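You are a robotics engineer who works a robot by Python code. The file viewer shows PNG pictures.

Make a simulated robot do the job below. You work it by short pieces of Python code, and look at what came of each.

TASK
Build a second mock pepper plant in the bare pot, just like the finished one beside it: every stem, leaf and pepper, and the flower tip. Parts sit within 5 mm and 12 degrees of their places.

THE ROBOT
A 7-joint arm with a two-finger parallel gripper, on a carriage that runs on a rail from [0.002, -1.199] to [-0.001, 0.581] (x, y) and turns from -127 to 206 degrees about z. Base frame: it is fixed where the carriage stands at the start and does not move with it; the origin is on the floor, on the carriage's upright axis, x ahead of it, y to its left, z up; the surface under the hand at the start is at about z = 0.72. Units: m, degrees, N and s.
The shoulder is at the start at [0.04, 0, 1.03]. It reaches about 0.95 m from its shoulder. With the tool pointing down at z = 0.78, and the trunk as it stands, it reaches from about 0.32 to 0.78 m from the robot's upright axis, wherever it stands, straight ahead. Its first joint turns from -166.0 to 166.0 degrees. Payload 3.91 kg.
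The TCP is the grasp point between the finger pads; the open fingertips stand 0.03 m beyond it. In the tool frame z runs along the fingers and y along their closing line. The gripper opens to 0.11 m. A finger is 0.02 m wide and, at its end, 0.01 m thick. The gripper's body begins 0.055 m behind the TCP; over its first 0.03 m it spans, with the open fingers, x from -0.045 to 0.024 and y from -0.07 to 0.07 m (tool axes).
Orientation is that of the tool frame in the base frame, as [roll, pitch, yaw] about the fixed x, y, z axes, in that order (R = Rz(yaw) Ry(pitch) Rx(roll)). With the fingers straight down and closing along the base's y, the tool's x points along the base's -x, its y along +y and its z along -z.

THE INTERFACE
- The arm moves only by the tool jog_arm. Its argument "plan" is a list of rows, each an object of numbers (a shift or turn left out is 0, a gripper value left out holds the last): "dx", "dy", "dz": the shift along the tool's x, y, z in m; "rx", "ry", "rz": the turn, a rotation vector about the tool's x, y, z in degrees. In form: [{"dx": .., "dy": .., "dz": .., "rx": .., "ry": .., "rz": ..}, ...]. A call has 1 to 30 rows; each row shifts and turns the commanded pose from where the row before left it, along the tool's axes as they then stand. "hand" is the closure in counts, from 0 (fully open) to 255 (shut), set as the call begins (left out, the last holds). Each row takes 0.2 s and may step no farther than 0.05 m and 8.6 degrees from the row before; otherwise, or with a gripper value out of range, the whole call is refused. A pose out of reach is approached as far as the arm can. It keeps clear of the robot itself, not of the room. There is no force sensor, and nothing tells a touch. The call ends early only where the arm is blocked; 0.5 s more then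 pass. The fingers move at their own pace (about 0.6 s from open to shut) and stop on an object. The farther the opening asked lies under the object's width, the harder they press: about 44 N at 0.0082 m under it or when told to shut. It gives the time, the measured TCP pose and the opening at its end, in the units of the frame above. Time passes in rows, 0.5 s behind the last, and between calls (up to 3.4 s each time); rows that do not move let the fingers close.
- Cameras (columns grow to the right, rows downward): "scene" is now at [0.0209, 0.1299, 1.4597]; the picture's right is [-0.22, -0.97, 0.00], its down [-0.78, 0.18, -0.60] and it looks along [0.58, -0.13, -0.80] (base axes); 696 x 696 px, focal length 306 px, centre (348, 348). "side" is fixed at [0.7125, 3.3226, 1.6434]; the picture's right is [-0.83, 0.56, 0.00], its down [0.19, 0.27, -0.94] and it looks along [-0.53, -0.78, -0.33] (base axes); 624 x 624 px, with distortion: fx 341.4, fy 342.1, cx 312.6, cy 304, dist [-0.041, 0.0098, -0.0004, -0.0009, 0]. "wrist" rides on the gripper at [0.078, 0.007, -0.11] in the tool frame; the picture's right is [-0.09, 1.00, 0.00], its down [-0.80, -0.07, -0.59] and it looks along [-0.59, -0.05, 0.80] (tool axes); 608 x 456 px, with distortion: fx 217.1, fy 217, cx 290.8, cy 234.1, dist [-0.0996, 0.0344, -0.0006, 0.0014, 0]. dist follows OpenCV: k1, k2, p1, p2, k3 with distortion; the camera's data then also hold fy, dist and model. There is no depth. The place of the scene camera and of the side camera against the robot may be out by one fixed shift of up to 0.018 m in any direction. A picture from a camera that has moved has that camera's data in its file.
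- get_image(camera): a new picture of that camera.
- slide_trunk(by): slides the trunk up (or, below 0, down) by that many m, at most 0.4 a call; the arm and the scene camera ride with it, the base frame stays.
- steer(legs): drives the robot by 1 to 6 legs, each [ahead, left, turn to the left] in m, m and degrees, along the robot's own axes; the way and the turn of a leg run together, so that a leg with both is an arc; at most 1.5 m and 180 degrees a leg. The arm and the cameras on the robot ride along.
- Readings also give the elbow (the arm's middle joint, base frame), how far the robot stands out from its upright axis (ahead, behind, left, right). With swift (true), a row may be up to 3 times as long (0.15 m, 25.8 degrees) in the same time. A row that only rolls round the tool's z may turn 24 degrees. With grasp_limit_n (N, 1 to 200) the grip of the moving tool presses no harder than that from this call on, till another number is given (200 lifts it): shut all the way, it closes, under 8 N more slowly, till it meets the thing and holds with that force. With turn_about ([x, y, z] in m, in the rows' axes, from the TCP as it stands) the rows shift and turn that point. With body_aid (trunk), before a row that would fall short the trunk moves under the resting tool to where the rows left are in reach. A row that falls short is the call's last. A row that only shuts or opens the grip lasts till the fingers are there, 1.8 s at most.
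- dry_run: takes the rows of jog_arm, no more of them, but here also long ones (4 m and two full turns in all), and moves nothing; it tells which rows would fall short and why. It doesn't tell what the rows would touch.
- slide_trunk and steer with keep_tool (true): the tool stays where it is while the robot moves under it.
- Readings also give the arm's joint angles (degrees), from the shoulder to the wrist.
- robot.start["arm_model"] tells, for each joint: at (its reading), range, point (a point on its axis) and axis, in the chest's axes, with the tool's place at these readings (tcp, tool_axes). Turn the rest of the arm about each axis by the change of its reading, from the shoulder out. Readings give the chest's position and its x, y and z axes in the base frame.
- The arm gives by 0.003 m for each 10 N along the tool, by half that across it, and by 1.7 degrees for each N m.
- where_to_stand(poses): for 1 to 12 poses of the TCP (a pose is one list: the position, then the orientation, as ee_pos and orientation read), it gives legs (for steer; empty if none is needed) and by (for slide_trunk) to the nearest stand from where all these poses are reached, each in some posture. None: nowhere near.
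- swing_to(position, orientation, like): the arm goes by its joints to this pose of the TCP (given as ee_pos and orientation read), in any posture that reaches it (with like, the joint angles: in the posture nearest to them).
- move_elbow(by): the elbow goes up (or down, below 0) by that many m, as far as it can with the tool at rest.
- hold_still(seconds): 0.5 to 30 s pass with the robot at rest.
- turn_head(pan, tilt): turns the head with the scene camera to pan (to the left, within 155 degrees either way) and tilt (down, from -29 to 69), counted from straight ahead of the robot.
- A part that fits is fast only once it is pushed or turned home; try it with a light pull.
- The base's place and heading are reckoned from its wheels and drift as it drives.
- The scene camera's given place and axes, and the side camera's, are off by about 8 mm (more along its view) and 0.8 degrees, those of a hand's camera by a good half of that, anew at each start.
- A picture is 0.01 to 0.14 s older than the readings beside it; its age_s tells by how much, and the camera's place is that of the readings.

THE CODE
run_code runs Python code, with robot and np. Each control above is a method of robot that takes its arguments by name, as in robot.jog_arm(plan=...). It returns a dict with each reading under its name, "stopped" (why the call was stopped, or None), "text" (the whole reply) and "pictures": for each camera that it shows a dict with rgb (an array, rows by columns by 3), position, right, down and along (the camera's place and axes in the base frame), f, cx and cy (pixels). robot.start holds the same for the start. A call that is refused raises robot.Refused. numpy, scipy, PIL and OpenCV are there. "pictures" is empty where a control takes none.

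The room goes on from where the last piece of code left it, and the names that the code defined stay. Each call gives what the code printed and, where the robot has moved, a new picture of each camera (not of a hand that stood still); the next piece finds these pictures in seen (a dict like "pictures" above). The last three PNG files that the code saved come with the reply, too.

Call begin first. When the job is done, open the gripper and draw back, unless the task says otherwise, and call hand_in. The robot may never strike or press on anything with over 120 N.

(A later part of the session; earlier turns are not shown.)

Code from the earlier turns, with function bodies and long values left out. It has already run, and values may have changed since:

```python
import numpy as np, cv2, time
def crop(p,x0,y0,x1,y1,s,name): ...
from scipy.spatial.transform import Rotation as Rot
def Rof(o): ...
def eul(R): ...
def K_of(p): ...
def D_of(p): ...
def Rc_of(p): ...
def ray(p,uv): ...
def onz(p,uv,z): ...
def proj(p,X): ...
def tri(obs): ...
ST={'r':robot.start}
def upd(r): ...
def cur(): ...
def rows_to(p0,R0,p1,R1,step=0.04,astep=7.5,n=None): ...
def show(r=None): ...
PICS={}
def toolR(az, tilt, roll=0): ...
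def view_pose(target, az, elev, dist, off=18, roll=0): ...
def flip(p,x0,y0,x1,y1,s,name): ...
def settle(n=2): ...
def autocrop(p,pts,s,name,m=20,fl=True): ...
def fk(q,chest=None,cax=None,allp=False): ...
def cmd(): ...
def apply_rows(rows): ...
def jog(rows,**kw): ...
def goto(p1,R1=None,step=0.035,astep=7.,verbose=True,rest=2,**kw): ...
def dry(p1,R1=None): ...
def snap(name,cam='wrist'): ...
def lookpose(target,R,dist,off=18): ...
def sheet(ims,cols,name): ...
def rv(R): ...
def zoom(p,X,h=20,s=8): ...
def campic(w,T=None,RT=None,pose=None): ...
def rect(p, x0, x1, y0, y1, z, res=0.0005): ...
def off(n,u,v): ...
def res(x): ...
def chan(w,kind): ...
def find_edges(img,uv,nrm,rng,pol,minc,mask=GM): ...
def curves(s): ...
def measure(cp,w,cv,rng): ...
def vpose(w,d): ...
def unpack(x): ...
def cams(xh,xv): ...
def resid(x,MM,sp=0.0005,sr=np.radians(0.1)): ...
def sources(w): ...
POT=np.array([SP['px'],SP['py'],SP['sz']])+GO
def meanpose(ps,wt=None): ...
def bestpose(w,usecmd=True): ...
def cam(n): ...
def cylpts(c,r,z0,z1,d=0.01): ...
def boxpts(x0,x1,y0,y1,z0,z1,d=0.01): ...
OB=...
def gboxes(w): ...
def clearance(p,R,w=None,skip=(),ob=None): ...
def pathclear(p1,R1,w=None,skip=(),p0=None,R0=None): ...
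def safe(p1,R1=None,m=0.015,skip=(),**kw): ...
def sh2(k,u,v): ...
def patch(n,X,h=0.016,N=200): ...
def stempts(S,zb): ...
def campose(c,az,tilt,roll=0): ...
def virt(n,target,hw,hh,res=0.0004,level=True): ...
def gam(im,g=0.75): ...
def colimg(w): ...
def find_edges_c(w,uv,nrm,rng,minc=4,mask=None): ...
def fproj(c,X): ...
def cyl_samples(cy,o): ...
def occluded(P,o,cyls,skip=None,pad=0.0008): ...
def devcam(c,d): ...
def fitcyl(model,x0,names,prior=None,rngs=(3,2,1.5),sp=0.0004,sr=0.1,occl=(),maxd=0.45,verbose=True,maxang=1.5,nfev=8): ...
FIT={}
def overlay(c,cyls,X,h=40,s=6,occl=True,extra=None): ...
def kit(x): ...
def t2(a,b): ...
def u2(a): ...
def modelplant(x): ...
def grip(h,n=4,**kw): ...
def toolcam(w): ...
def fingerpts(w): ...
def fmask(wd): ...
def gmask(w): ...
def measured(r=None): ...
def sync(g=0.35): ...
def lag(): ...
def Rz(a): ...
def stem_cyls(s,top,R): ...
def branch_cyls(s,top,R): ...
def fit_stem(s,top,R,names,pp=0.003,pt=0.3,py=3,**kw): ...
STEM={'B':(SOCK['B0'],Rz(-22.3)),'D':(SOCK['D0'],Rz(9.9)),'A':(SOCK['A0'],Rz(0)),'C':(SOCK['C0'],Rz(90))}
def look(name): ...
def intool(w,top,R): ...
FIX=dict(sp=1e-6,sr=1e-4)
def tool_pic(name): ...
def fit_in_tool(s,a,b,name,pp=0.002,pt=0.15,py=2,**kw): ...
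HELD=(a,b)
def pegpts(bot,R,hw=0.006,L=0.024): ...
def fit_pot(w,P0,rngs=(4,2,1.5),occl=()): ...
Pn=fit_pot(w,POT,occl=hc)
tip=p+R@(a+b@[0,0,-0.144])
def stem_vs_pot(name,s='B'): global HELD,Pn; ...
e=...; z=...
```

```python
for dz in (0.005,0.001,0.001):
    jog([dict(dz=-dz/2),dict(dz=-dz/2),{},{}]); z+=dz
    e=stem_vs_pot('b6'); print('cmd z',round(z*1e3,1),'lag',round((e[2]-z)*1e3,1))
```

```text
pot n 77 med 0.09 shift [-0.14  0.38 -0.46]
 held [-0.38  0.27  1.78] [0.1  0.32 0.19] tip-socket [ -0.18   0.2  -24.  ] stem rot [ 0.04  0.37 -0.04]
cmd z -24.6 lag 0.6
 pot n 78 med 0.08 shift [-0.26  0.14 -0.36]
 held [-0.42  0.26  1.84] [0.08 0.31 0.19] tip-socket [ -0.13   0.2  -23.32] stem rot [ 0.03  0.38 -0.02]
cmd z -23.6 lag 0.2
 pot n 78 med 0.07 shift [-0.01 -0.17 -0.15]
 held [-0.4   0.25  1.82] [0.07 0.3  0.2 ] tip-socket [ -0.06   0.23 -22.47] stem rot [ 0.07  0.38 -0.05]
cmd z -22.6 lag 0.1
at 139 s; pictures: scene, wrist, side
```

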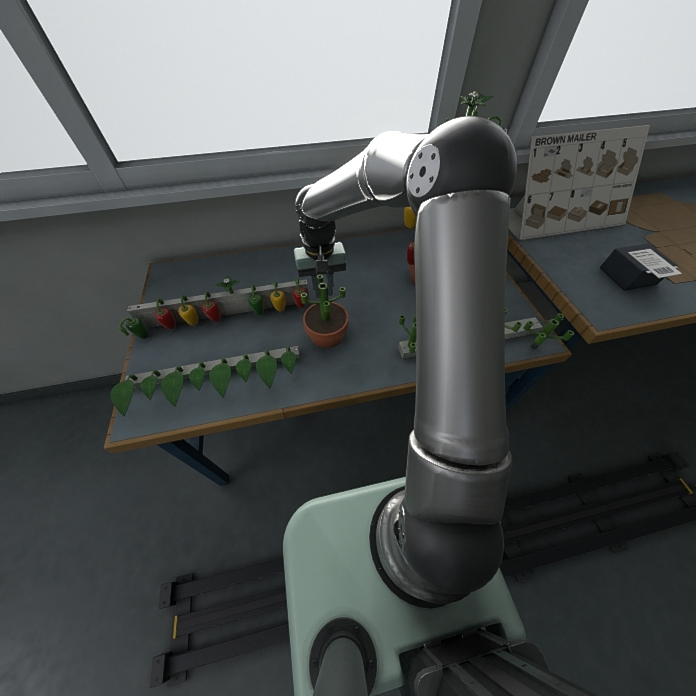

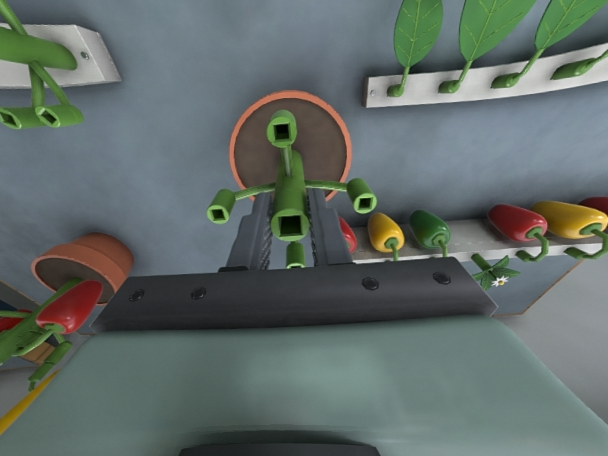

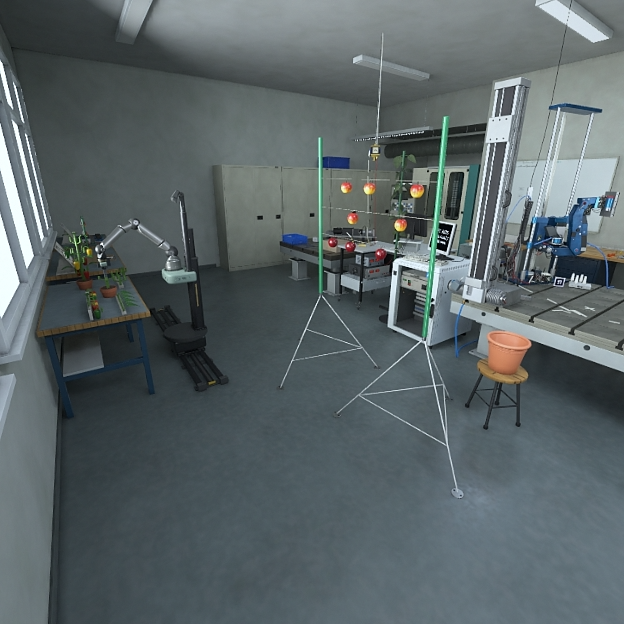

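```python
for dz in (-0.005,-0.0055,0.0085,0.0015):
    jog([dict(dz=-dz/4)]*4+[{},{}]); z+=dz
    e=stem_vs_pot('b6'); print('cmd z',round(z*1e3,1),'lag',round((e[2]-z)*1e3,1))
```

```text
pot n 77 med 0.08 shift [-0.64  0.15 -0.03]
 held [-0.42  0.27  1.82] [0.09 0.33 0.21] tip-socket [  0.02   0.11 -23.97] stem rot [-0.    0.28  0.09]
cmd z -27.6 lag 3.6
 pot n 77 med 0.08 shift [0.26 0.42 0.82]
 held [-0.36  0.36  1.81] [0.09 0.27 0.23] tip-socket [  0.18   0.01 -23.97] stem rot [-0.13  0.13  0.07]
cmd z -33.1 lag 9.1
 pot n 77 med 0.07 shift [-0.28 -0.15  0.54]
 held [-0.36  0.36  1.78] [0.1  0.29 0.23] tip-socket [  0.07  -0.12 -23.9 ] stem rot [-0.37  0.31  0.01]
cmd z -24.6 lag 0.7
 pot n 78 med 0.06 shift [-0.19 -0.24  0.42]
 held [-0.37  0.38  1.78] [0.13 0.3  0.24] tip-socket [ -0.18  -0.1  -22.46] stem rot [-0.43  0.29  0.03]
cmd z -23.1 lag 0.6
at 144 s; pictures: scene, wrist, side
```

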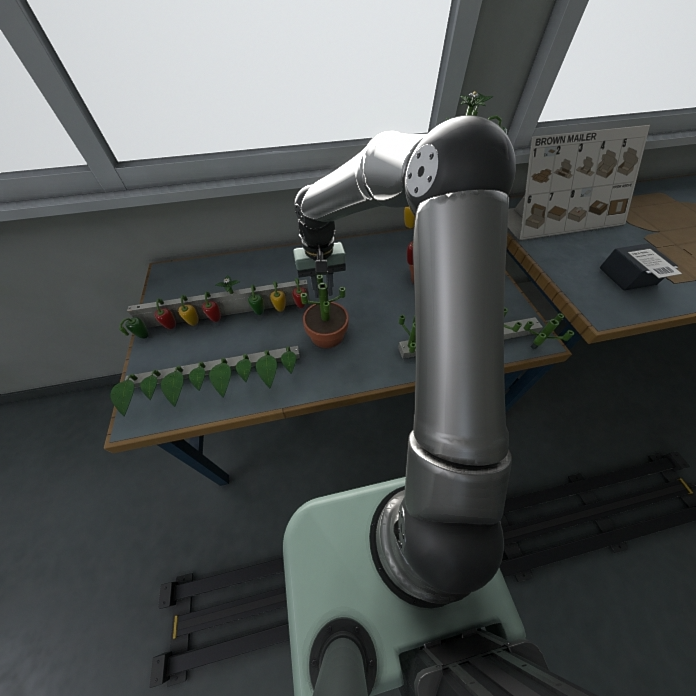

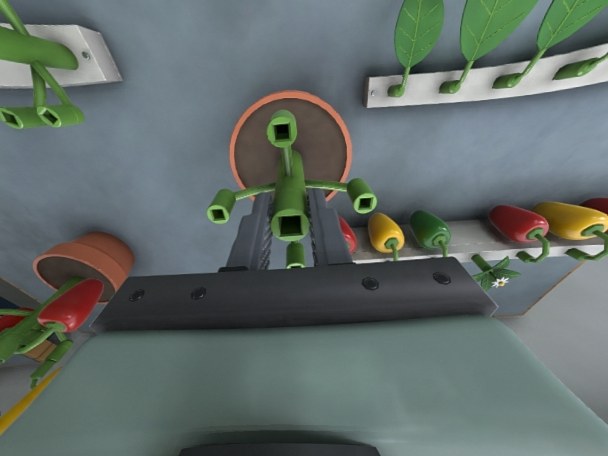

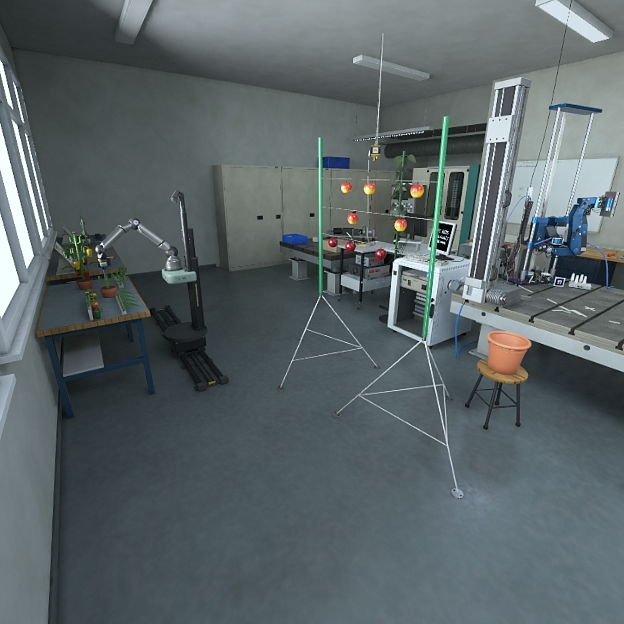

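```python
jog([dict(dz=0.001),dict(dz=0.001),{},{}]); e=stem_vs_pot('b6')
print(grip(168,6)); w=look('b7')
goto(cmd()[0]+[0,0,0.06],step=0.01,rest=3); w=look('b8')
Pn=fit_pot(w,POT,occl=stem_cyls('B',POT+[0,0,0.12],np.eye(3)))
STEM['B']=fit_stem('B',Pn+[0,0,0.12],np.eye(3),['b8'],pp=[0.002,0.002,0.001],pt=0.5,**FIX)
OB['stemB']=stempts([c['top'] for c in stem_cyls('B',*STEM['B'])],0.794)
```

```text
pot n 77 med 0.06 shift [-0.43 -0.26  0.13]
 held [-0.39  0.35  1.84] [0.1  0.29 0.23] tip-socket [ -0.09  -0.03 -23.96] stem rot [-0.38  0.33  0.05]
0.0374
t 148.4 pos [0.604, 0.0599, 0.9765] ori [-179.7, 0.0, -179.7] w 0.0374 q [16.4, 36.7, 33.4, 87.6, -22.0, 62.5, 21.8] base [-0.0003, 0.0011, 0.3] chestz 1.0308 stopped None
 pot n 97 med 0.07 shift [-0.53 -0.05  0.3 ]
fit n 162 med px 0.171
 shift [ 0.53  0.29 -0.11] rot [-0.06  0.23  0.1 ] sd [0.09 0.06 0.21] [0.09 0.14 0.06]
at 148 s; pictures: scene, wrist, side
```

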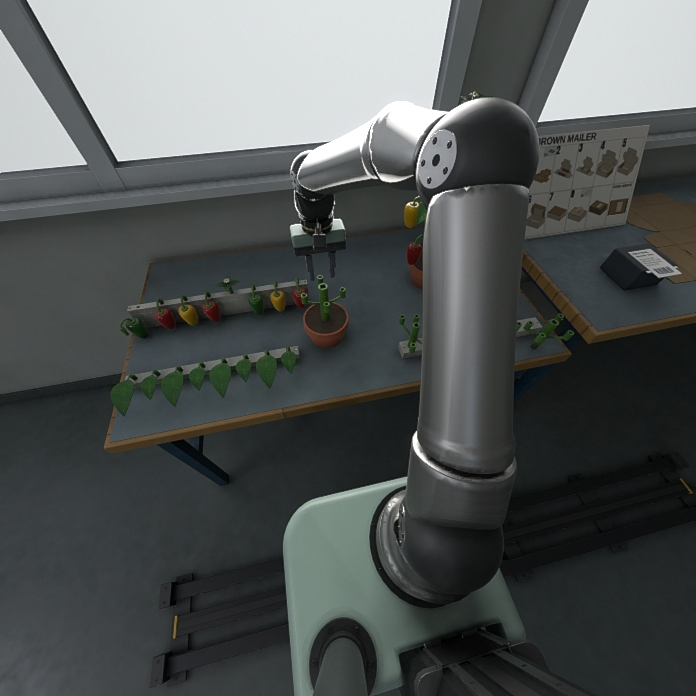

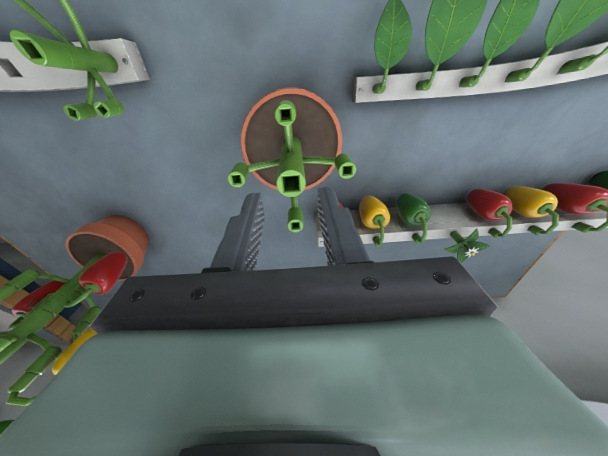

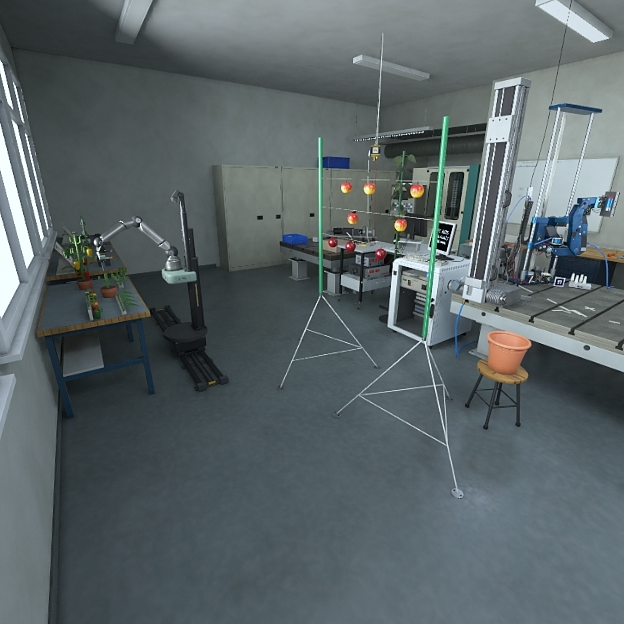

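```python
safe([0.55,0.08,1.03],toolR(0,0)); grip(0)
def drive(y):
    by=ST['r']['robot x, y, heading']; h=np.radians(by[2]); d=y-by[1]
    r=upd(robot.steer(legs=[[float(d*np.sin(h)),float(d*np.cos(h)),0]])); settle(2); sync(1.0); show(); return r
drive(0.27)
for i,(x_,y_,z_) in enumerate([(0.56,0.20,0.97),(0.54,0.38,0.90),(0.54,0.55,0.90),(0.72,0.55,0.95),(0.74,0.38,0.95),(0.74,0.20,0.97)]):
    try: safe([x_,y_,z_],toolR(0,0),rest=3); sync(); snap(f'l{i}')
    except RuntimeError as e: print(i,e)
Pn=fit_pot(PICS['l0'],POT,occl=stem_cyls('B',*STEM['B']))
sheet([cv2.resize(PICS[f'l{i}']['rgb'][:270,100:500],None,fx=2,fy=2,interpolation=cv2.INTER_CUBIC) for i in range(6) if f'l{i}' in PICS],2,'a.png')
```

```text
t 149.9 pos [0.5481, 0.0819, 1.0286] ori [179.8, 0.1, 179.8] w 0.0374 q [18.2, 25.9, 36.2, 95.6, -16.5, 63.8, 22.8] base [-0.0003, 0.0011, 0.3] chestz 1.0308 stopped None
t 153.8 pos [0.5488, 0.3507, 1.0291] ori [180.0, 0.1, 179.6] w 0.11 q [18.2, 25.9, 36.2, 95.5, -16.6, 63.9, 22.7] base [0.0008, 0.2698, -0.3] chestz 1.0321 stopped None
t 155.5 pos [0.5592, 0.1987, 0.9693] ori [179.8, 0.0, -179.9] w 0.11 q [30.7, 30.6, 30.8, 97.6, -17.9, 56.8, 6.1] base [0.0026, 0.268, -0.0] chestz 1.0303 stopped None
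t 157.4 pos [0.5415, 0.3781, 0.9006] ori [179.8, 0.0, -179.9] w 0.11 q [10.8, 35.3, 30.6, 103.4, -23.2, 47.6, 30.6] base [0.0026, 0.268, -0.0] chestz 1.0305 stopped None
t 159.1 pos [0.5394, 0.5495, 0.8972] ori [179.8, 0.0, -179.9] w 0.11 q [-9.2, 42.7, 29.5, 90.2, -24.3, 53.6, 46.3] base [0.0026, 0.268, -0.0] chestz 1.0301 stopped None
t 161.5 pos [0.7188, 0.5482, 0.9483] ori [-179.7, 0.1, 179.6] w 0.11 q [-20.0, 75.4, 26.6, 11.8, -26.1, 94.1, 25.3] base [0.0026, 0.268, -0.0] chestz 1.0301 stopped None
t 163.2 pos [0.7408, 0.3812, 0.9511] ori [-179.6, 0.1, -179.9] w 0.11 q [0.3, 62.3, 29.0, 40.7, -26.0, 81.2, 17.9] base [0.0026, 0.268, -0.0] chestz 1.0298 stopped None
t 165.1 pos [0.739, 0.1996, 0.9691] ori [-180.0, -0.2, 179.9] w 0.11 q [14.9, 60.1, 27.4, 41.7, -23.8, 82.1, 3.0] base [0.0026, 0.268, -0.0] chestz 1.0298 stopped None
 pot n 78 med 0.06 shift [-0.3   0.63  0.29]
at 165 s; pictures: scene, wrist, side, a.png
```

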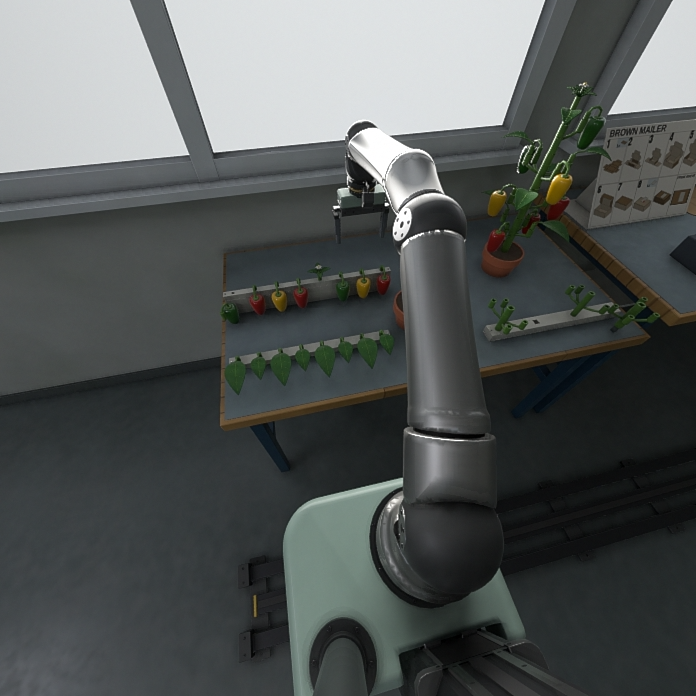

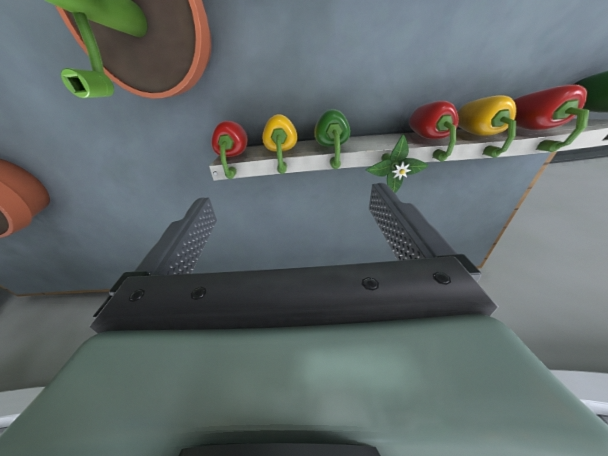

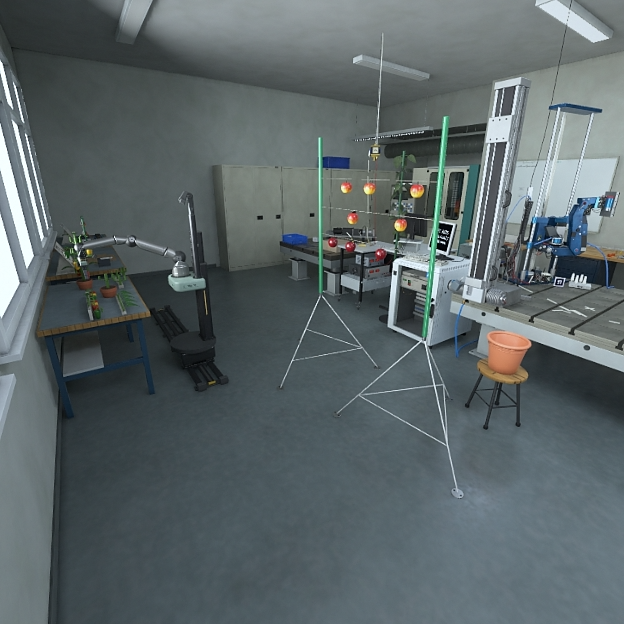

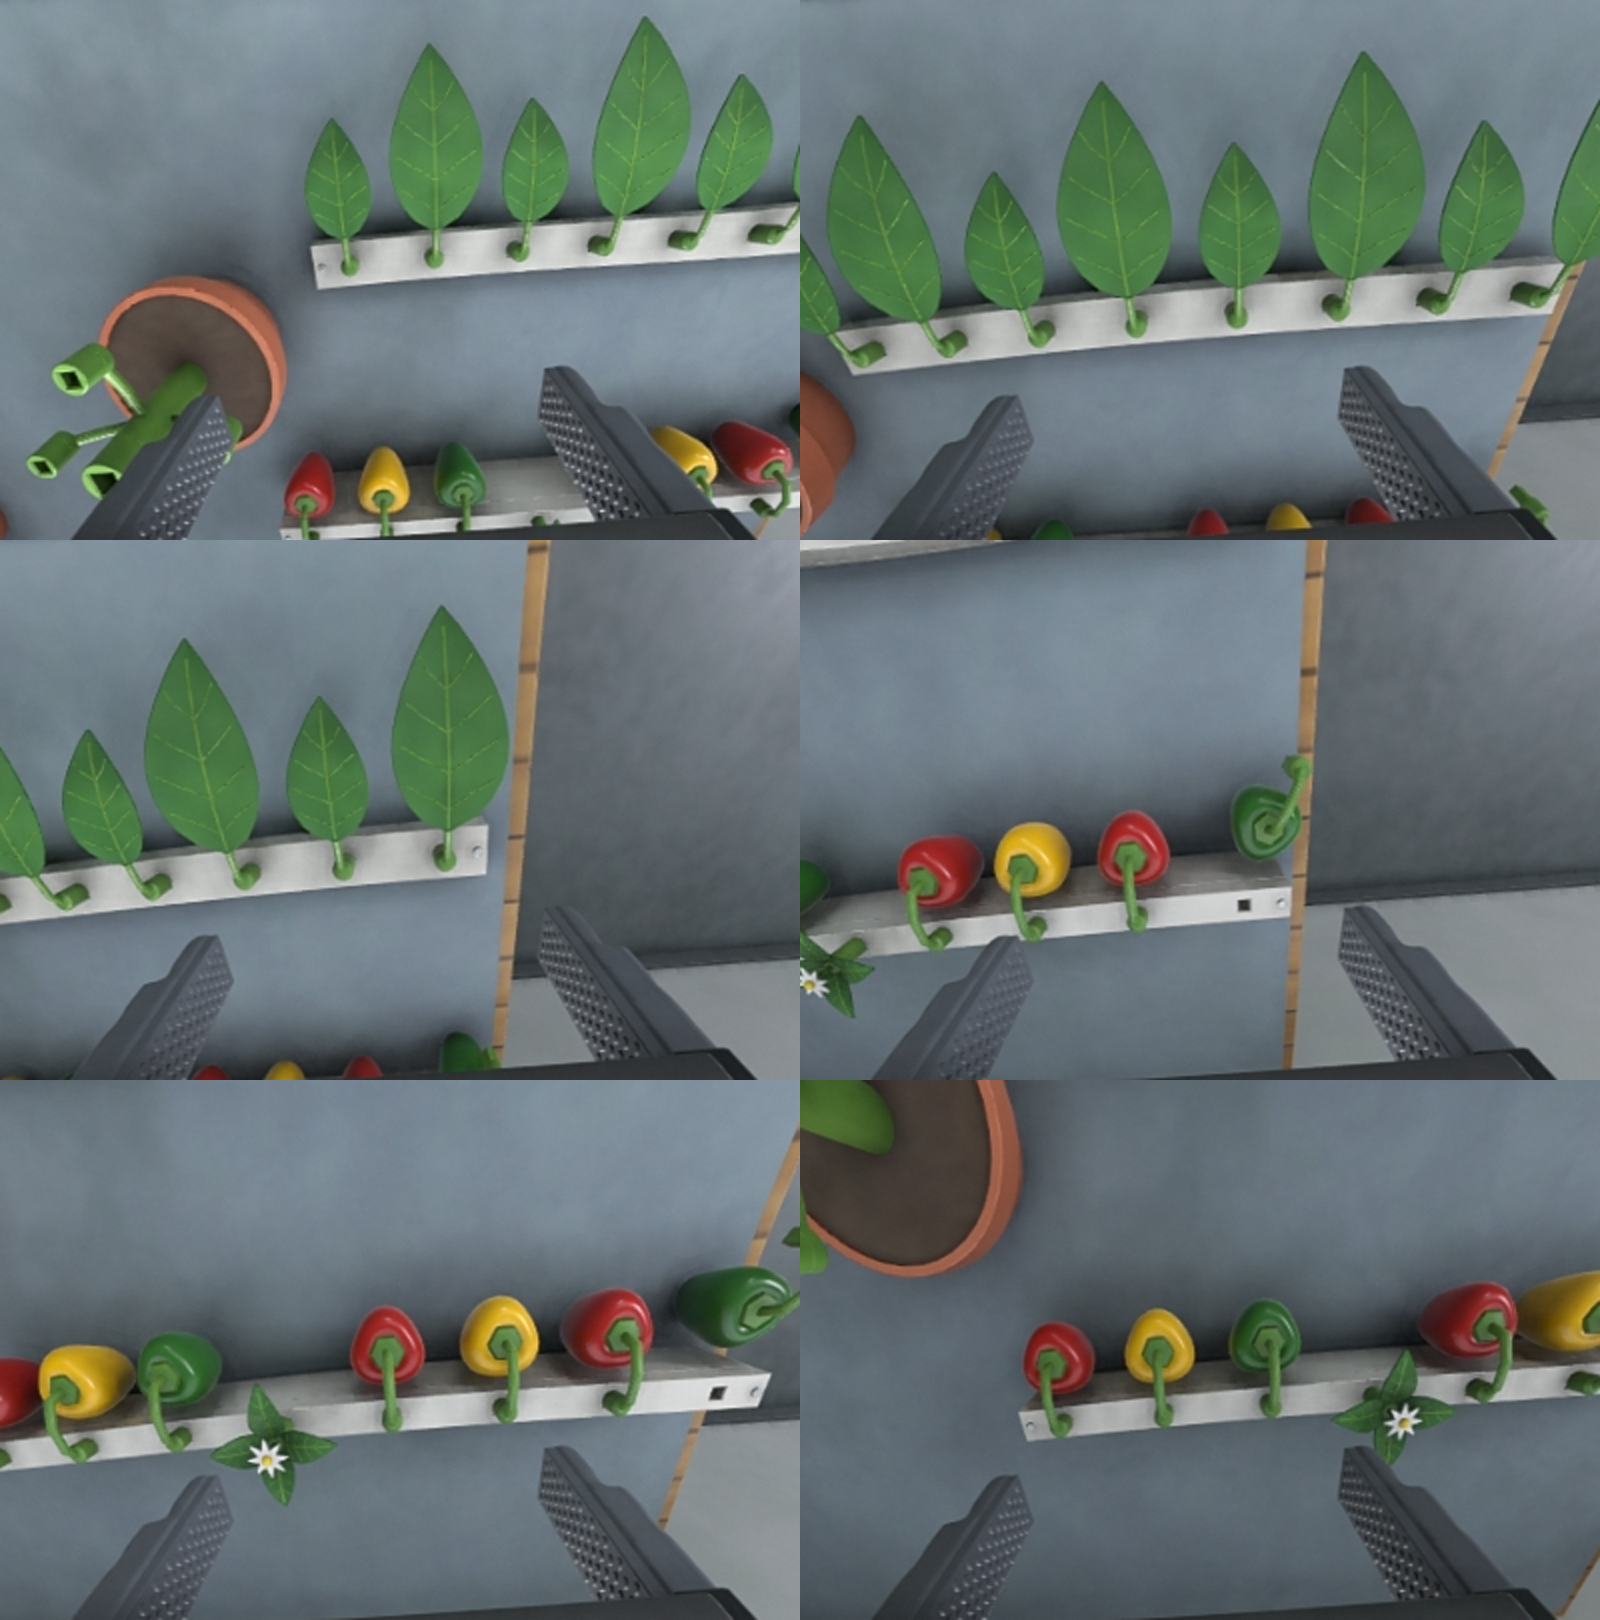

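```python
safe([0.66,0.36,0.97],toolR(0,15))
for i,(c,az,ti) in enumerate([([0.56,0.30,0.89],0,50),([0.53,0.47,0.88],10,52),([0.55,0.68,0.88],-15,45),([0.50,0.73,0.87],-50,35)]):
    p,R=campose(c,az,ti)
    try:
        safe(p,R,rest=3,m=0.012); sync(); snap(f'l{i+6}'); print(ST['r']['elbow'])
    except RuntimeError as e: print(i,e)
sheet([gam(cv2.resize(PICS[f'l{i}']['rgb'][:270,100:500][::-1,::-1],None,fx=2,fy=2,interpolation=cv2.INTER_CUBIC)) for i in range(6,10) if f'l{i}' in PICS],2,'a.png')
```

```text
t 167.1 pos [0.6584, 0.3571, 0.9695] ori [179.7, 15.0, 179.8] w 0.11 q [10.7, 37.3, 28.9, 87.2, -27.2, 46.8, 27.3] base [0.0026, 0.268, -0.0] chestz 1.031 stopped None
0 clearance (0.0, 'peppers', 'fing+') to [0.6866 0.2928 0.8783]
1 clearance (0.0, 'peppers', 'fing-') to [0.6562 0.4849 0.8727]
2 clearance (0.0, 'peppers', 'fing+') to [0.6689 0.6406 0.8573]
3 clearance (0.0023, 'peppers', 'fing+') to [0.5711 0.634  0.826 ]
Traceback (most recent call last):
  File "code41", line 8, in <module>
    sheet([gam(cv2.resize(PICS[f'l{i}']['rgb'][:270,100:500][::-1,::-1],None,fx=2,fy=2,interpolation=cv2.INTER_CUBIC)) for i in range(6,10) if f'l{i}' in PICS],2,'a.png')
    ~~~~~^^^^^^^^^^^^^^^^^^^^^^^^^^^^^^^^^^^^^^^^^^^^^^^^^^^^^^^^^^^^^^^^^^^^^^^^^^^^^^^^^^^^^^^^^^^^^^^^^^^^^^^^^^^^^^^^^^^^^^^^^^^^^^^^^^^^^^^^^^^^^^^^^^^^^^^^^^^^^^^^^
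  File "code12", line 10, in sheet
    h=max(i.shape[0] for i in ims); w=max(i.shape[1] for i in ims)
ValueError: max() iterable argument is empty
at 167 s; pictures: scene, wrist, side
```

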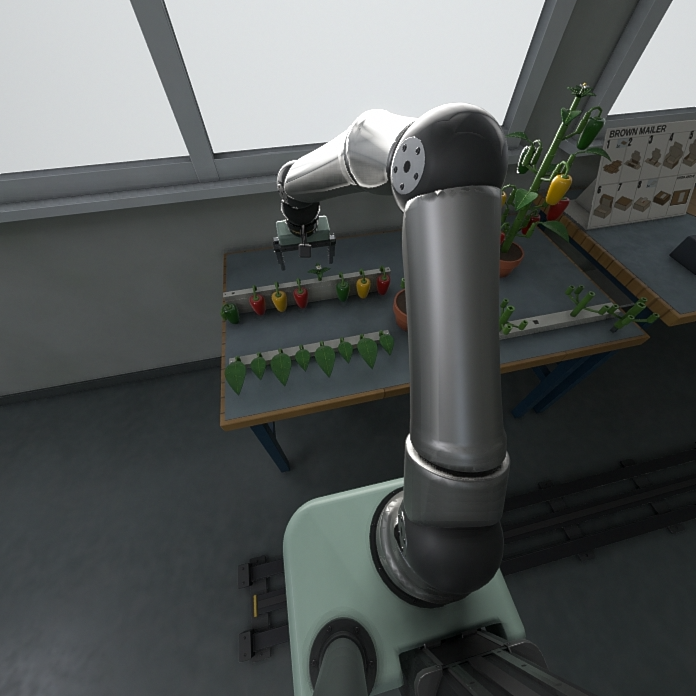

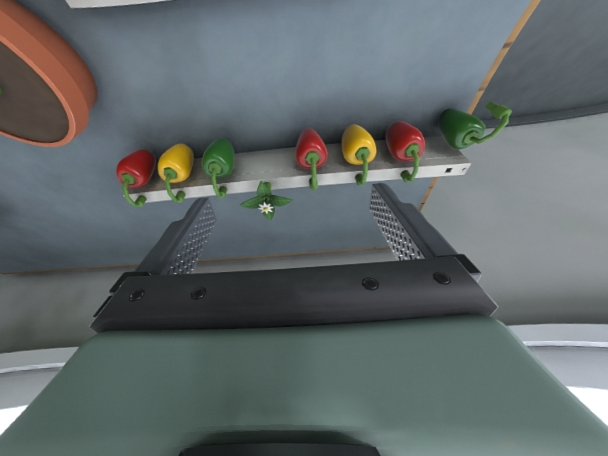

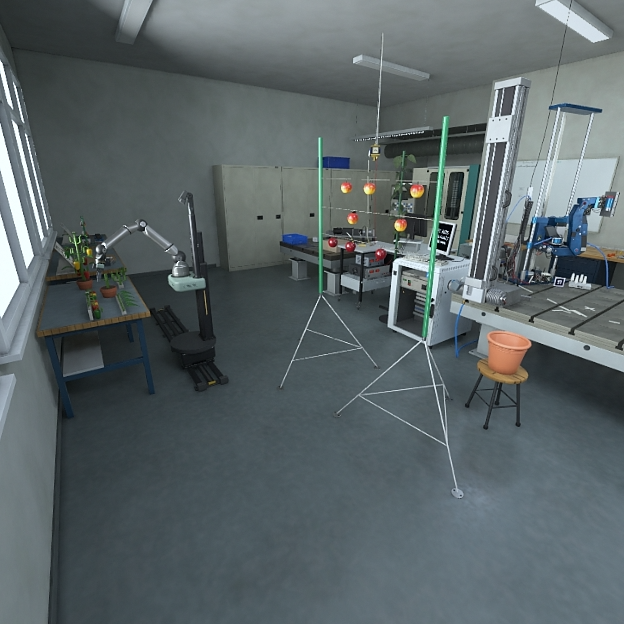

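```python
snap('l6')
def s3(k,u,v): return ((u-800*(k%2)+0.5)/2-0.5+100,(v-540*(k//2)+0.5)/2-0.5)
def T3(**o): return tri([(cam('l'+k[1:]),s3(int(k[1:]),*uv)) for k,uv in o.items()])
print('flower',T3(v3=(811,986),v4=(266,1459),v5=(1404,1421)))
print('rack hole',T3(v3=(1244,905),v4=(717,1392)))
print('green stalk base',T3(v3=(1274,830),v4=(762,1310)))
print('red5 stalk base',T3(v3=(920,884),v4=(385,1352),v5=(1497,1325)))
print('red7 stalk base',T3(v3=(1129,858),v4=(628,1335)))
print('leaf6 tip',T3(v1=(1364,52),v2=(184,639)), 'leaf7 tip',T3(v1=(1484,121),v2=(319,696)))
print('leaf6 base',T3(v1=(1352,280),v2=(228,853)), 'leaf7 base',T3(v1=(1460,271),v2=(334,842)))
print('leaf2 tip',T3(v0=(429,44),v1=(859,116)), 'leaf3 tip',T3(v0=(532,98),v1=(994,172)))
print('leaf4 tip',T3(v0=(645,16),v1=(1102,82)), 'leaf5 tip',T3(v0=(742,75),v1=(1233,142),v2=(88,729)))
for k,uv in [(0,(350,265)),(0,(435,258)),(1,(1136,324)),(1,(1237,316)),(2,(343,868)),(2,(446,857))]: print(onz(cam(f'l{k}'),s3(k,*uv),0.755))
for k,uv in [(5,(1061,1425)),(5,(1164,1414)),(5,(1272,1405)),(4,(392,1420)),(4,(507,1411)),(3,(1136,920))]: print(onz(cam(f'l{k}'),s3(k,*uv),0.81))
```

```text
flower (array([0.7599, 0.3205, 0.8485]), [[-1.1, -1.3], [0.9, 0.3], [-0.3, 1.2]])
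rack hole (array([0.7589, 0.5847, 0.7976]), [[-0.0, -0.3], [0.0, 0.3]])
green stalk base (array([0.7177, 0.6048, 0.7835]), [[-0.1, -0.7], [-0.1, 0.8]])
red5 stalk base (array([0.722 , 0.3867, 0.8034]), [[-1.2, -0.6], [1.6, -0.0], [-1.1, 0.9]])
red7 stalk base (array([0.7219, 0.5186, 0.8026]), [[-0.0, -0.0], [0.0, 0.0]])
leaf6 tip (array([0.4354, 0.4697, 0.754 ]), [[-0.0, 0.2], [-0.1, -0.2]]) leaf7 tip (array([0.4636, 0.5278, 0.7585]), [[-0.0, 0.0], [-0.0, -0.0]])
leaf6 base (array([0.5281, 0.4702, 0.7722]), [[-0.0, 0.2], [-0.0, -0.2]]) leaf7 base (array([0.5275, 0.527 , 0.7722]), [[-0.1, 0.8], [-0.1, -0.8]])
leaf2 tip (array([0.4359, 0.2373, 0.7541]), [[0.0, 0.3], [-0.2, -0.4]]) leaf3 tip (array([0.4643, 0.2955, 0.7585]), [[-0.0, 0.3], [-0.1, -0.3]])
leaf4 tip (array([0.4352, 0.3535, 0.7533]), [[-0.2, 0.7], [-0.1, -0.7]]) leaf5 tip (array([0.464 , 0.4118, 0.7587]), [[-0.4, 0.3], [0.5, 0.2], [-0.4, -0.3]])
[0.5478 0.1798 0.755 ]
[0.5483 0.2382 0.755 ]
[0.5477 0.3536 0.755 ]
[0.5481 0.4121 0.755 ]
[0.5481 0.5279 0.755 ]
[0.5467 0.5869 0.755 ]
[0.7584 0.1225 0.81  ]
[0.7578 0.1882 0.81  ]
[0.7578 0.2549 0.81  ]
[0.7586 0.3861 0.81  ]
[0.7582 0.4527 0.81  ]
[0.7577 0.518  0.81  ]
at 167 s; pictures: none, as the robot has not moved
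```

```python
def part_pts(t,base,R):
    # base: underside of the grip; the part reaches out along +x
    P=[cylpts([0,0],0.006,0,0.02,0.004)]
    if t in 'Ll':
        L,Wd=(0.115,0.027) if t=='L' else (0.087,0.019)
        P.append(np.linspace([0,0,0.022],[0.022,0,0.031],6))
        for s in np.linspace(0,1,20):
            x_=0.022+s*(L-0.022); w_=Wd*np.sin(np.pi*s**0.75)**0.9 if 0<s<1 else 0; z_=0.031+0.03*s-(0.049 if t=='L' else 0.044)*s*s
            P.append(np.array([[x_,y_,z_+0.15*abs(y_)] for y_ in np.linspace(-w_,w_,7)]))
    elif t=='flower':
        P.append(cylpts([0,0],0.033,0.034,0.04,0.005)); P.append(cylpts([0,0],0.011,0.02,0.052,0.004))
    else:
        P.append(np.array([[0.018-0.018*np.cos(a),0,0.018+0.014*np.sin(a)] for a in np.linspace(0,np.pi,12)])); P.append(cylpts([0.036,0],0.019,-0.068,0.003,0.005))
    return base+np.concatenate(P)@R.T
KIT={}
for k in range(8): KIT[f'leaf{k}']=dict(t='L' if k%2 else 'l',base=np.array([0.5505,0.1798+0.058*k,0.742]),R=Rz(180))
for k,t in enumerate(['red','yellow','green','flower','red','yellow','red']): KIT[f'pep{k}']=dict(t=t,base=np.array([0.7592,0.1225+0.066*k,0.80]),R=Rz(180))
KIT['pep7']=dict(t='green',base=np.array([0.7177,0.6048,0.786])-0.036*u2(-28),R=Rz(-28))
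for k in ('leaves','peppers'): OB.pop(k,None)
OB['lrack']=boxpts(0.535,0.566,0.152,0.615,0.72,0.742); OB['prack']=boxpts(0.749,0.77,0.092,0.617,0.72,0.80)
for k,d in KIT.items(): OB[k]=part_pts(d['t'],d['base'],d['R'])
for i,(c,az,ti) in enumerate([([0.55,0.31,0.90],0,50),([0.52,0.46,0.875],10,52),([0.53,0.69,0.87],-20,48),([0.46,0.72,0.86],-50,35)]):
    p,R=campose(c,az,ti)
    try:
        safe(p,R,rest=3,m=0.02); sync(); snap(f'l{i+7}'); print(ST['r']['elbow'])
    except RuntimeError as e: print(i,e)
sheet([gam(cv2.resize(PICS[f'l{i}']['rgb'][:270,100:500][::-1,::-1],None,fx=2,fy=2,interpolation=cv2.INTER_CUBIC)) for i in range(7,11) if f'l{i}' in PICS],2,'a.png')
```

```text
t 168.8 pos [0.6754, 0.3032, 0.8881] ori [179.6, 49.9, 179.7] w 0.11 q [-31.5, 43.4, -35.1, 111.4, -31.2, -23.5, 49.9] base [0.0026, 0.268, -0.0] chestz 1.031 stopped None
[0.2934, 0.3988, 1.2872]
t 170.7 pos [0.6452, 0.4751, 0.8679] ori [-180.0, 52.2, -170.2] w 0.11 q [-52.0, 48.3, -38.6, 111.3, -16.7, -24.0, 45.5] base [0.0026, 0.268, -0.0] chestz 1.0308 stopped None
[0.2449, 0.496, 1.2575]
t 172.6 pos [0.646, 0.6383, 0.852] ori [179.9, 48.1, 159.8] w 0.11 q [-72.3, 70.3, -54.5, 77.2, 9.1, 27.6, 67.4] base [0.0026, 0.268, -0.0] chestz 1.0295 stopped None
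[0.1832, 0.6099, 1.1365]
3 clearance (0.0074, 'leaf7', 'fing-') to [0.5311 0.624  0.816 ]
at 173 s; pictures: scene, wrist, side, a.png
```

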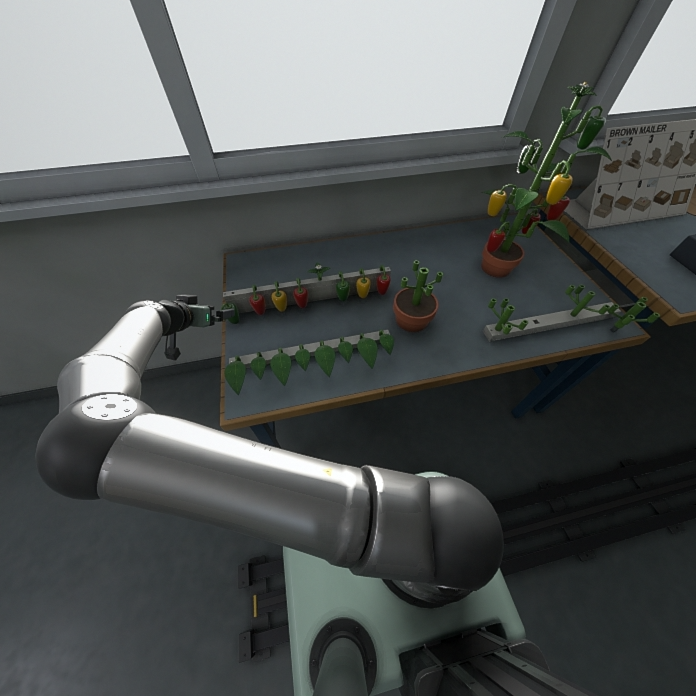

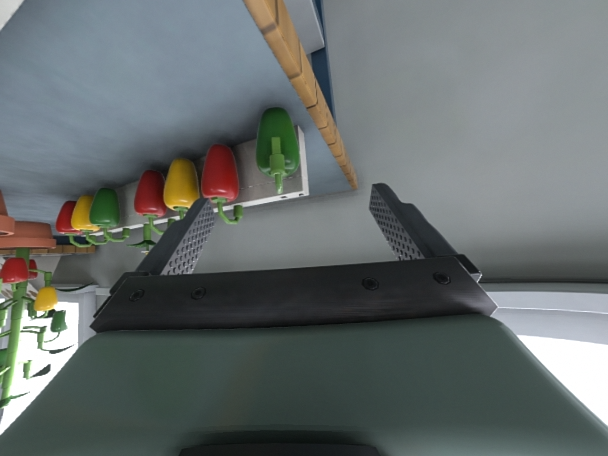

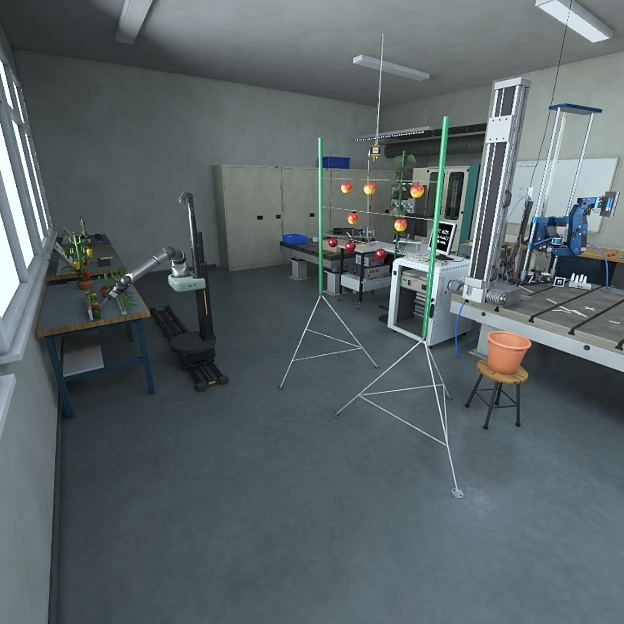

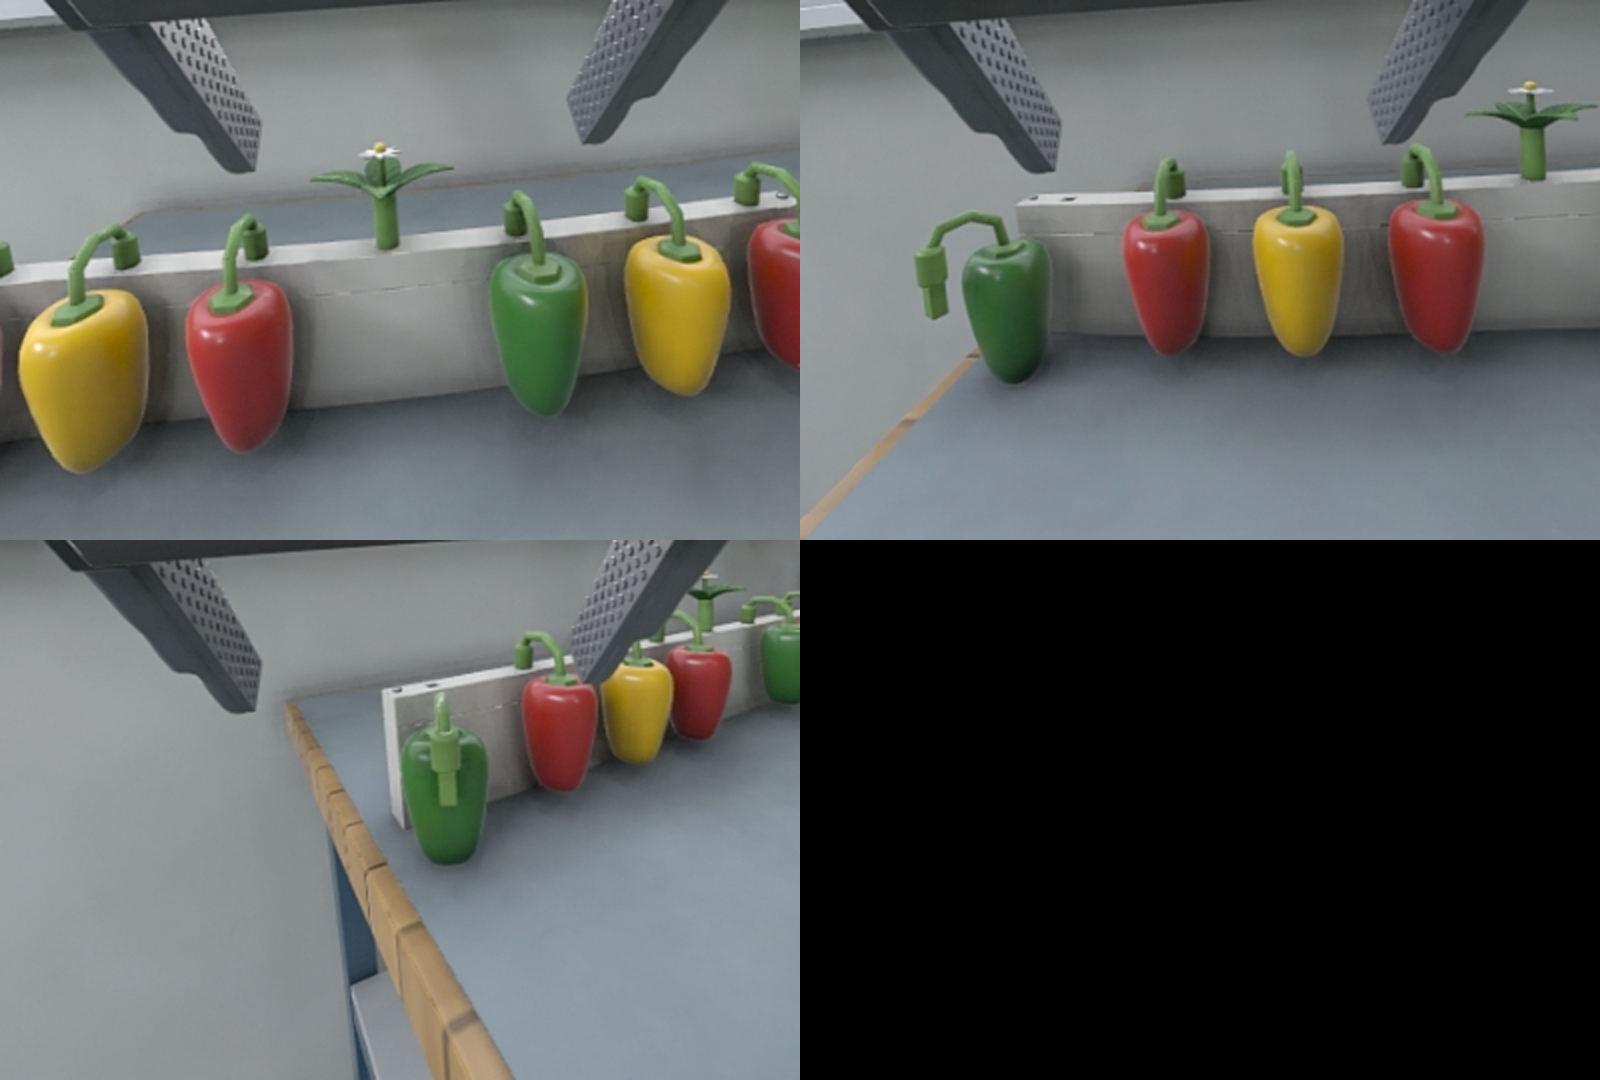

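```python
X,e=tri([(cam('l8'),(100+400-(931-800)/2-0.5,270-267/2-0.5)),(cam('l9'),(100+400-445/2-0.5,270-(752-540)/2-0.5))]); print(X,e)
KIT['pep7']['base']=X-[0,0,0.007]
ims=[]
for n,Xc in (('l8',X+[0.01,-0.005,-0.004]),('l9',X+[0,0,-0.004]),('l7',KIT['pep3']['base']+[0,0,0.025]),('l7',KIT['pep1']['base']+[-0.01,0,0.012])):
    ims.append(gam(virt(n,Xc,0.035,0.035,0.00015)['rgb']))
ims.append(gam(zoom(cam('l3'),X,29,8)));ims.append(gam(zoom(cam('l1'),KIT['leaf1']['base']+[0,0,0.015],29,8)))
sheet(ims,3,'a.png')
```

```text
[0.685  0.6146 0.7925] [[-0.0, 0.0], [-0.0, -0.0]]
at 173 s; pictures: a.png
```

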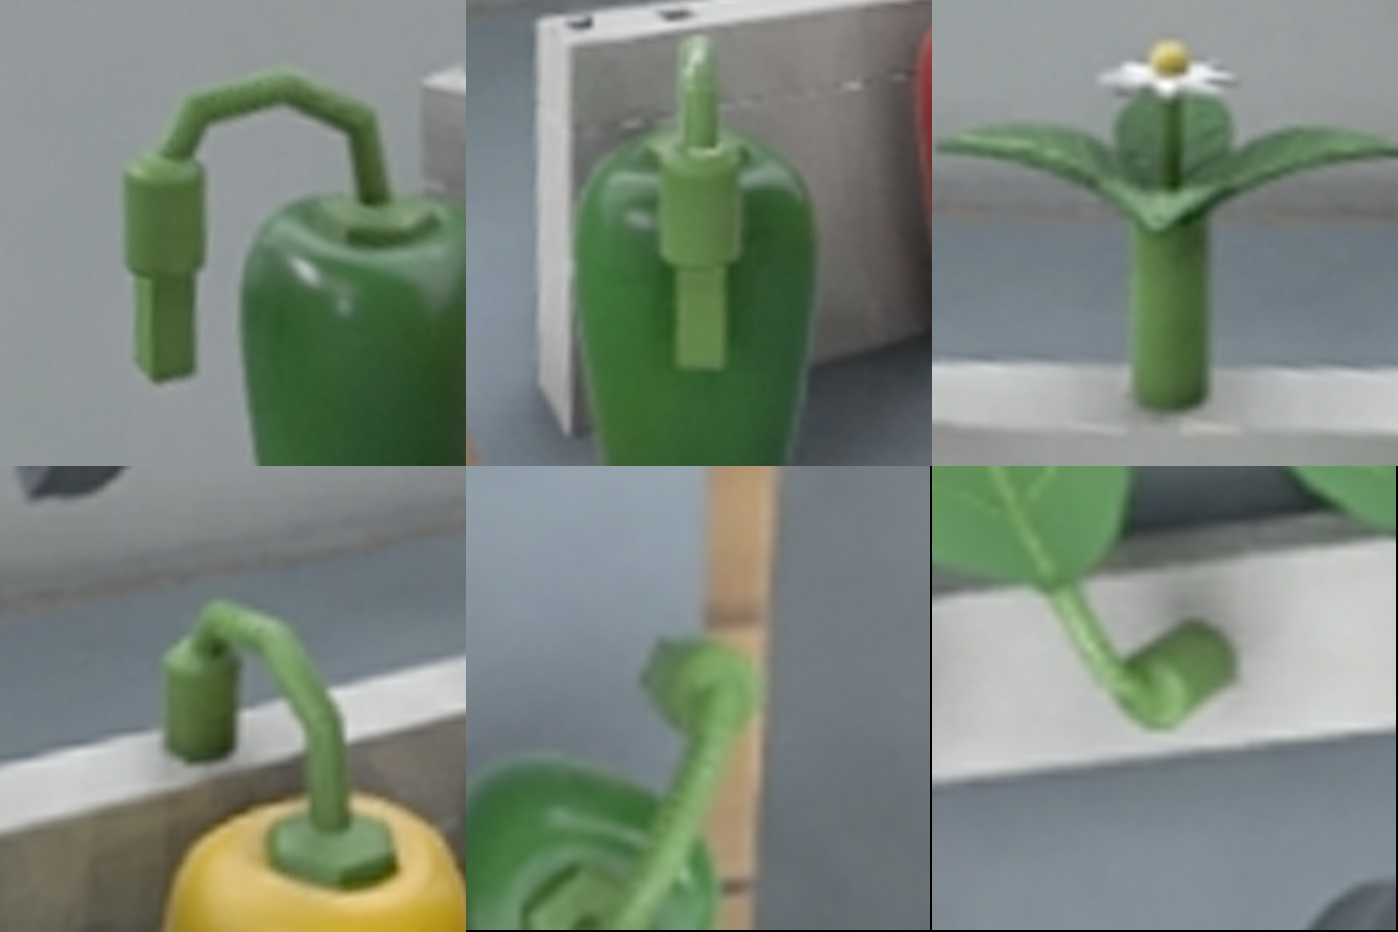

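```python
_cs=cyl_samples; _oc=occluded
def cyl_samples(cy,o):
    if cy.get('kind')=='seg':
        P=np.linspace(cy['a'],cy['b'],cy.get('n',5)); t=cy['b']-cy['a']; return P,np.tile(t/np.linalg.norm(t),(len(P),1))
    return _cs(cy,o)
def occluded(P,o,cyls,skip=None,pad=0.0008):
    idx=[j for j,c in enumerate(cyls) if c.get('kind')!='seg' and not (skip is not None and c.get('ghost') and cyls[skip].get('kind')=='seg')]
    return _oc(P,o,[cyls[j] for j in idx],idx.index(skip) if skip in idx else None,pad)
GH={'L':0.020,'l':0.020,'flower':0.030,'red':0.014,'yellow':0.014,'green':0.014}
def cap(a,b,r): L=np.linalg.norm(a-b); return dict(top=a,ax=(a-b)/L,r=r,h=L,parts='')
def grip_cyl(t,base,R,r=0.006,parts='sb'): return dict(top=base+R[:,2]*GH[t],ax=R[:,2],r=r,h=GH[t],parts=parts,ns=8)
def part_occ(t,base,R):
    W_=lambda *v:base+R@np.array(v); ax=R[:,2]
    if t in 'Ll':
        L,Wd=(0.115,0.027) if t=='L' else (0.087,0.019)
        o=[cap(W_(0,0,0.02),W_(0.004,0,0.026),0.0028),cap(W_(0.004,0,0.026),W_(0.023,0,0.031),0.0025)]
        for s,k in ((0.2,0.8),(0.42,1.0),(0.62,0.85),(0.8,0.55),(0.92,0.3)): o.append(dict(top=W_(0.022+s*(L-0.022),0,0.035+0.03*s-0.046*s*s),ax=ax,r=Wd*k+0.002,h=0.009,parts=''))
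        return o
    if t=='flower': return [dict(top=W_(0,0,0.041),ax=ax,r=0.035,h=0.006,parts='')]
    H=[W_(0,0,0.014),W_(0.005,0,0.024),W_(0.019,0,0.028),W_(0.033,0,0.021),W_(0.036,0,0.003)]
    return [cap(a,b,0.003) for a,b in zip(H[:-1],H[1:])]+[dict(top=W_(0.036,0,0.004),ax=ax,r=0.019,h=0.035,parts=''),dict(top=W_(0.036,0,-0.03),ax=ax,r=0.016,h=0.037,parts='')]
KN=list(KIT); KIT['pep7']['R']=Rz(-17); KIT['pep7']['base']=np.array([0.685,0.6146,0.7855])
def kitm(x):
    return [grip_cyl(KIT[k]['t'],KIT[k]['base']+x[3*i:3*i+3],KIT[k]['R'],x[-1] if k[0]=='p' else x[-2]) for i,k in enumerate(KN)]
oc=sum([part_occ(d['t'],d['base'],d['R']) for d in KIT.values()],[])
x=fitcyl(kitm,np.r_[np.zeros(48),0.0058,0.0058],[f'l{i}' for i in range(10)],prior=np.r_[np.tile([0.003,0.003,0.001],16),0.001,0.001],occl=oc,rngs=(2.5,2,1.5),maxd=0.4)
for i,k in enumerate(KN): print(k,KIT[k]['t'],KIT[k]['base']+x[3*i:3*i+3],(FIT['sd'][3*i:3*i+3]*1e3).round(2))
print(x[-2:]); XK=x
for n,uv in (('l9',None),): pass
sheet([gam(overlay(FIT['cams'][n],FIT['cyls'],KIT[k]['base']+[0,0,0.008],20,10)) for n,k in (('l1','leaf1'),('l2','leaf3'),('l8','pep7'),('l7','pep3'))],4,'a.png')
```

```text
fit n 1135 med px 0.137
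leaf0 l [0.5494 0.1788 0.7417] [0.46 0.43 0.62]
leaf1 L [0.5491 0.2371 0.742 ] [0.42 0.39 0.58]
leaf2 l [0.5491 0.2951 0.7419] [0.39 0.36 0.5 ]
leaf3 L [0.5489 0.3533 0.7421] [0.37 0.34 0.49]
leaf4 l [0.5487 0.4114 0.7421] [0.36 0.33 0.49]
leaf5 L [0.5487 0.4695 0.7423] [0.35 0.33 0.54]
leaf6 l [0.5484 0.5275 0.742 ] [0.34 0.35 0.58]
leaf7 L [0.5481 0.5856 0.7418] [0.36 0.43 0.62]
pep0 red [0.7601 0.1216 0.8   ] [0.39 0.45 0.42]
pep1 yellow [0.76   0.1876 0.8   ] [0.36 0.33 0.37]
pep2 green [0.7596 0.2538 0.8001] [0.32 0.27 0.31]
pep3 flower [0.7601 0.3199 0.7998] [0.38 0.26 0.3 ]
pep4 red [0.7588 0.3859 0.8004] [0.29 0.22 0.28]
pep5 yellow [0.7586 0.4517 0.8003] [0.29 0.23 0.29]
pep6 red [0.7584 0.5179 0.8001] [0.3  0.25 0.3 ]
pep7 green [0.6839 0.6145 0.786 ] [0.27 0.27 0.3 ]
[0.0058 0.0058]
at 173 s; pictures: a.png
```

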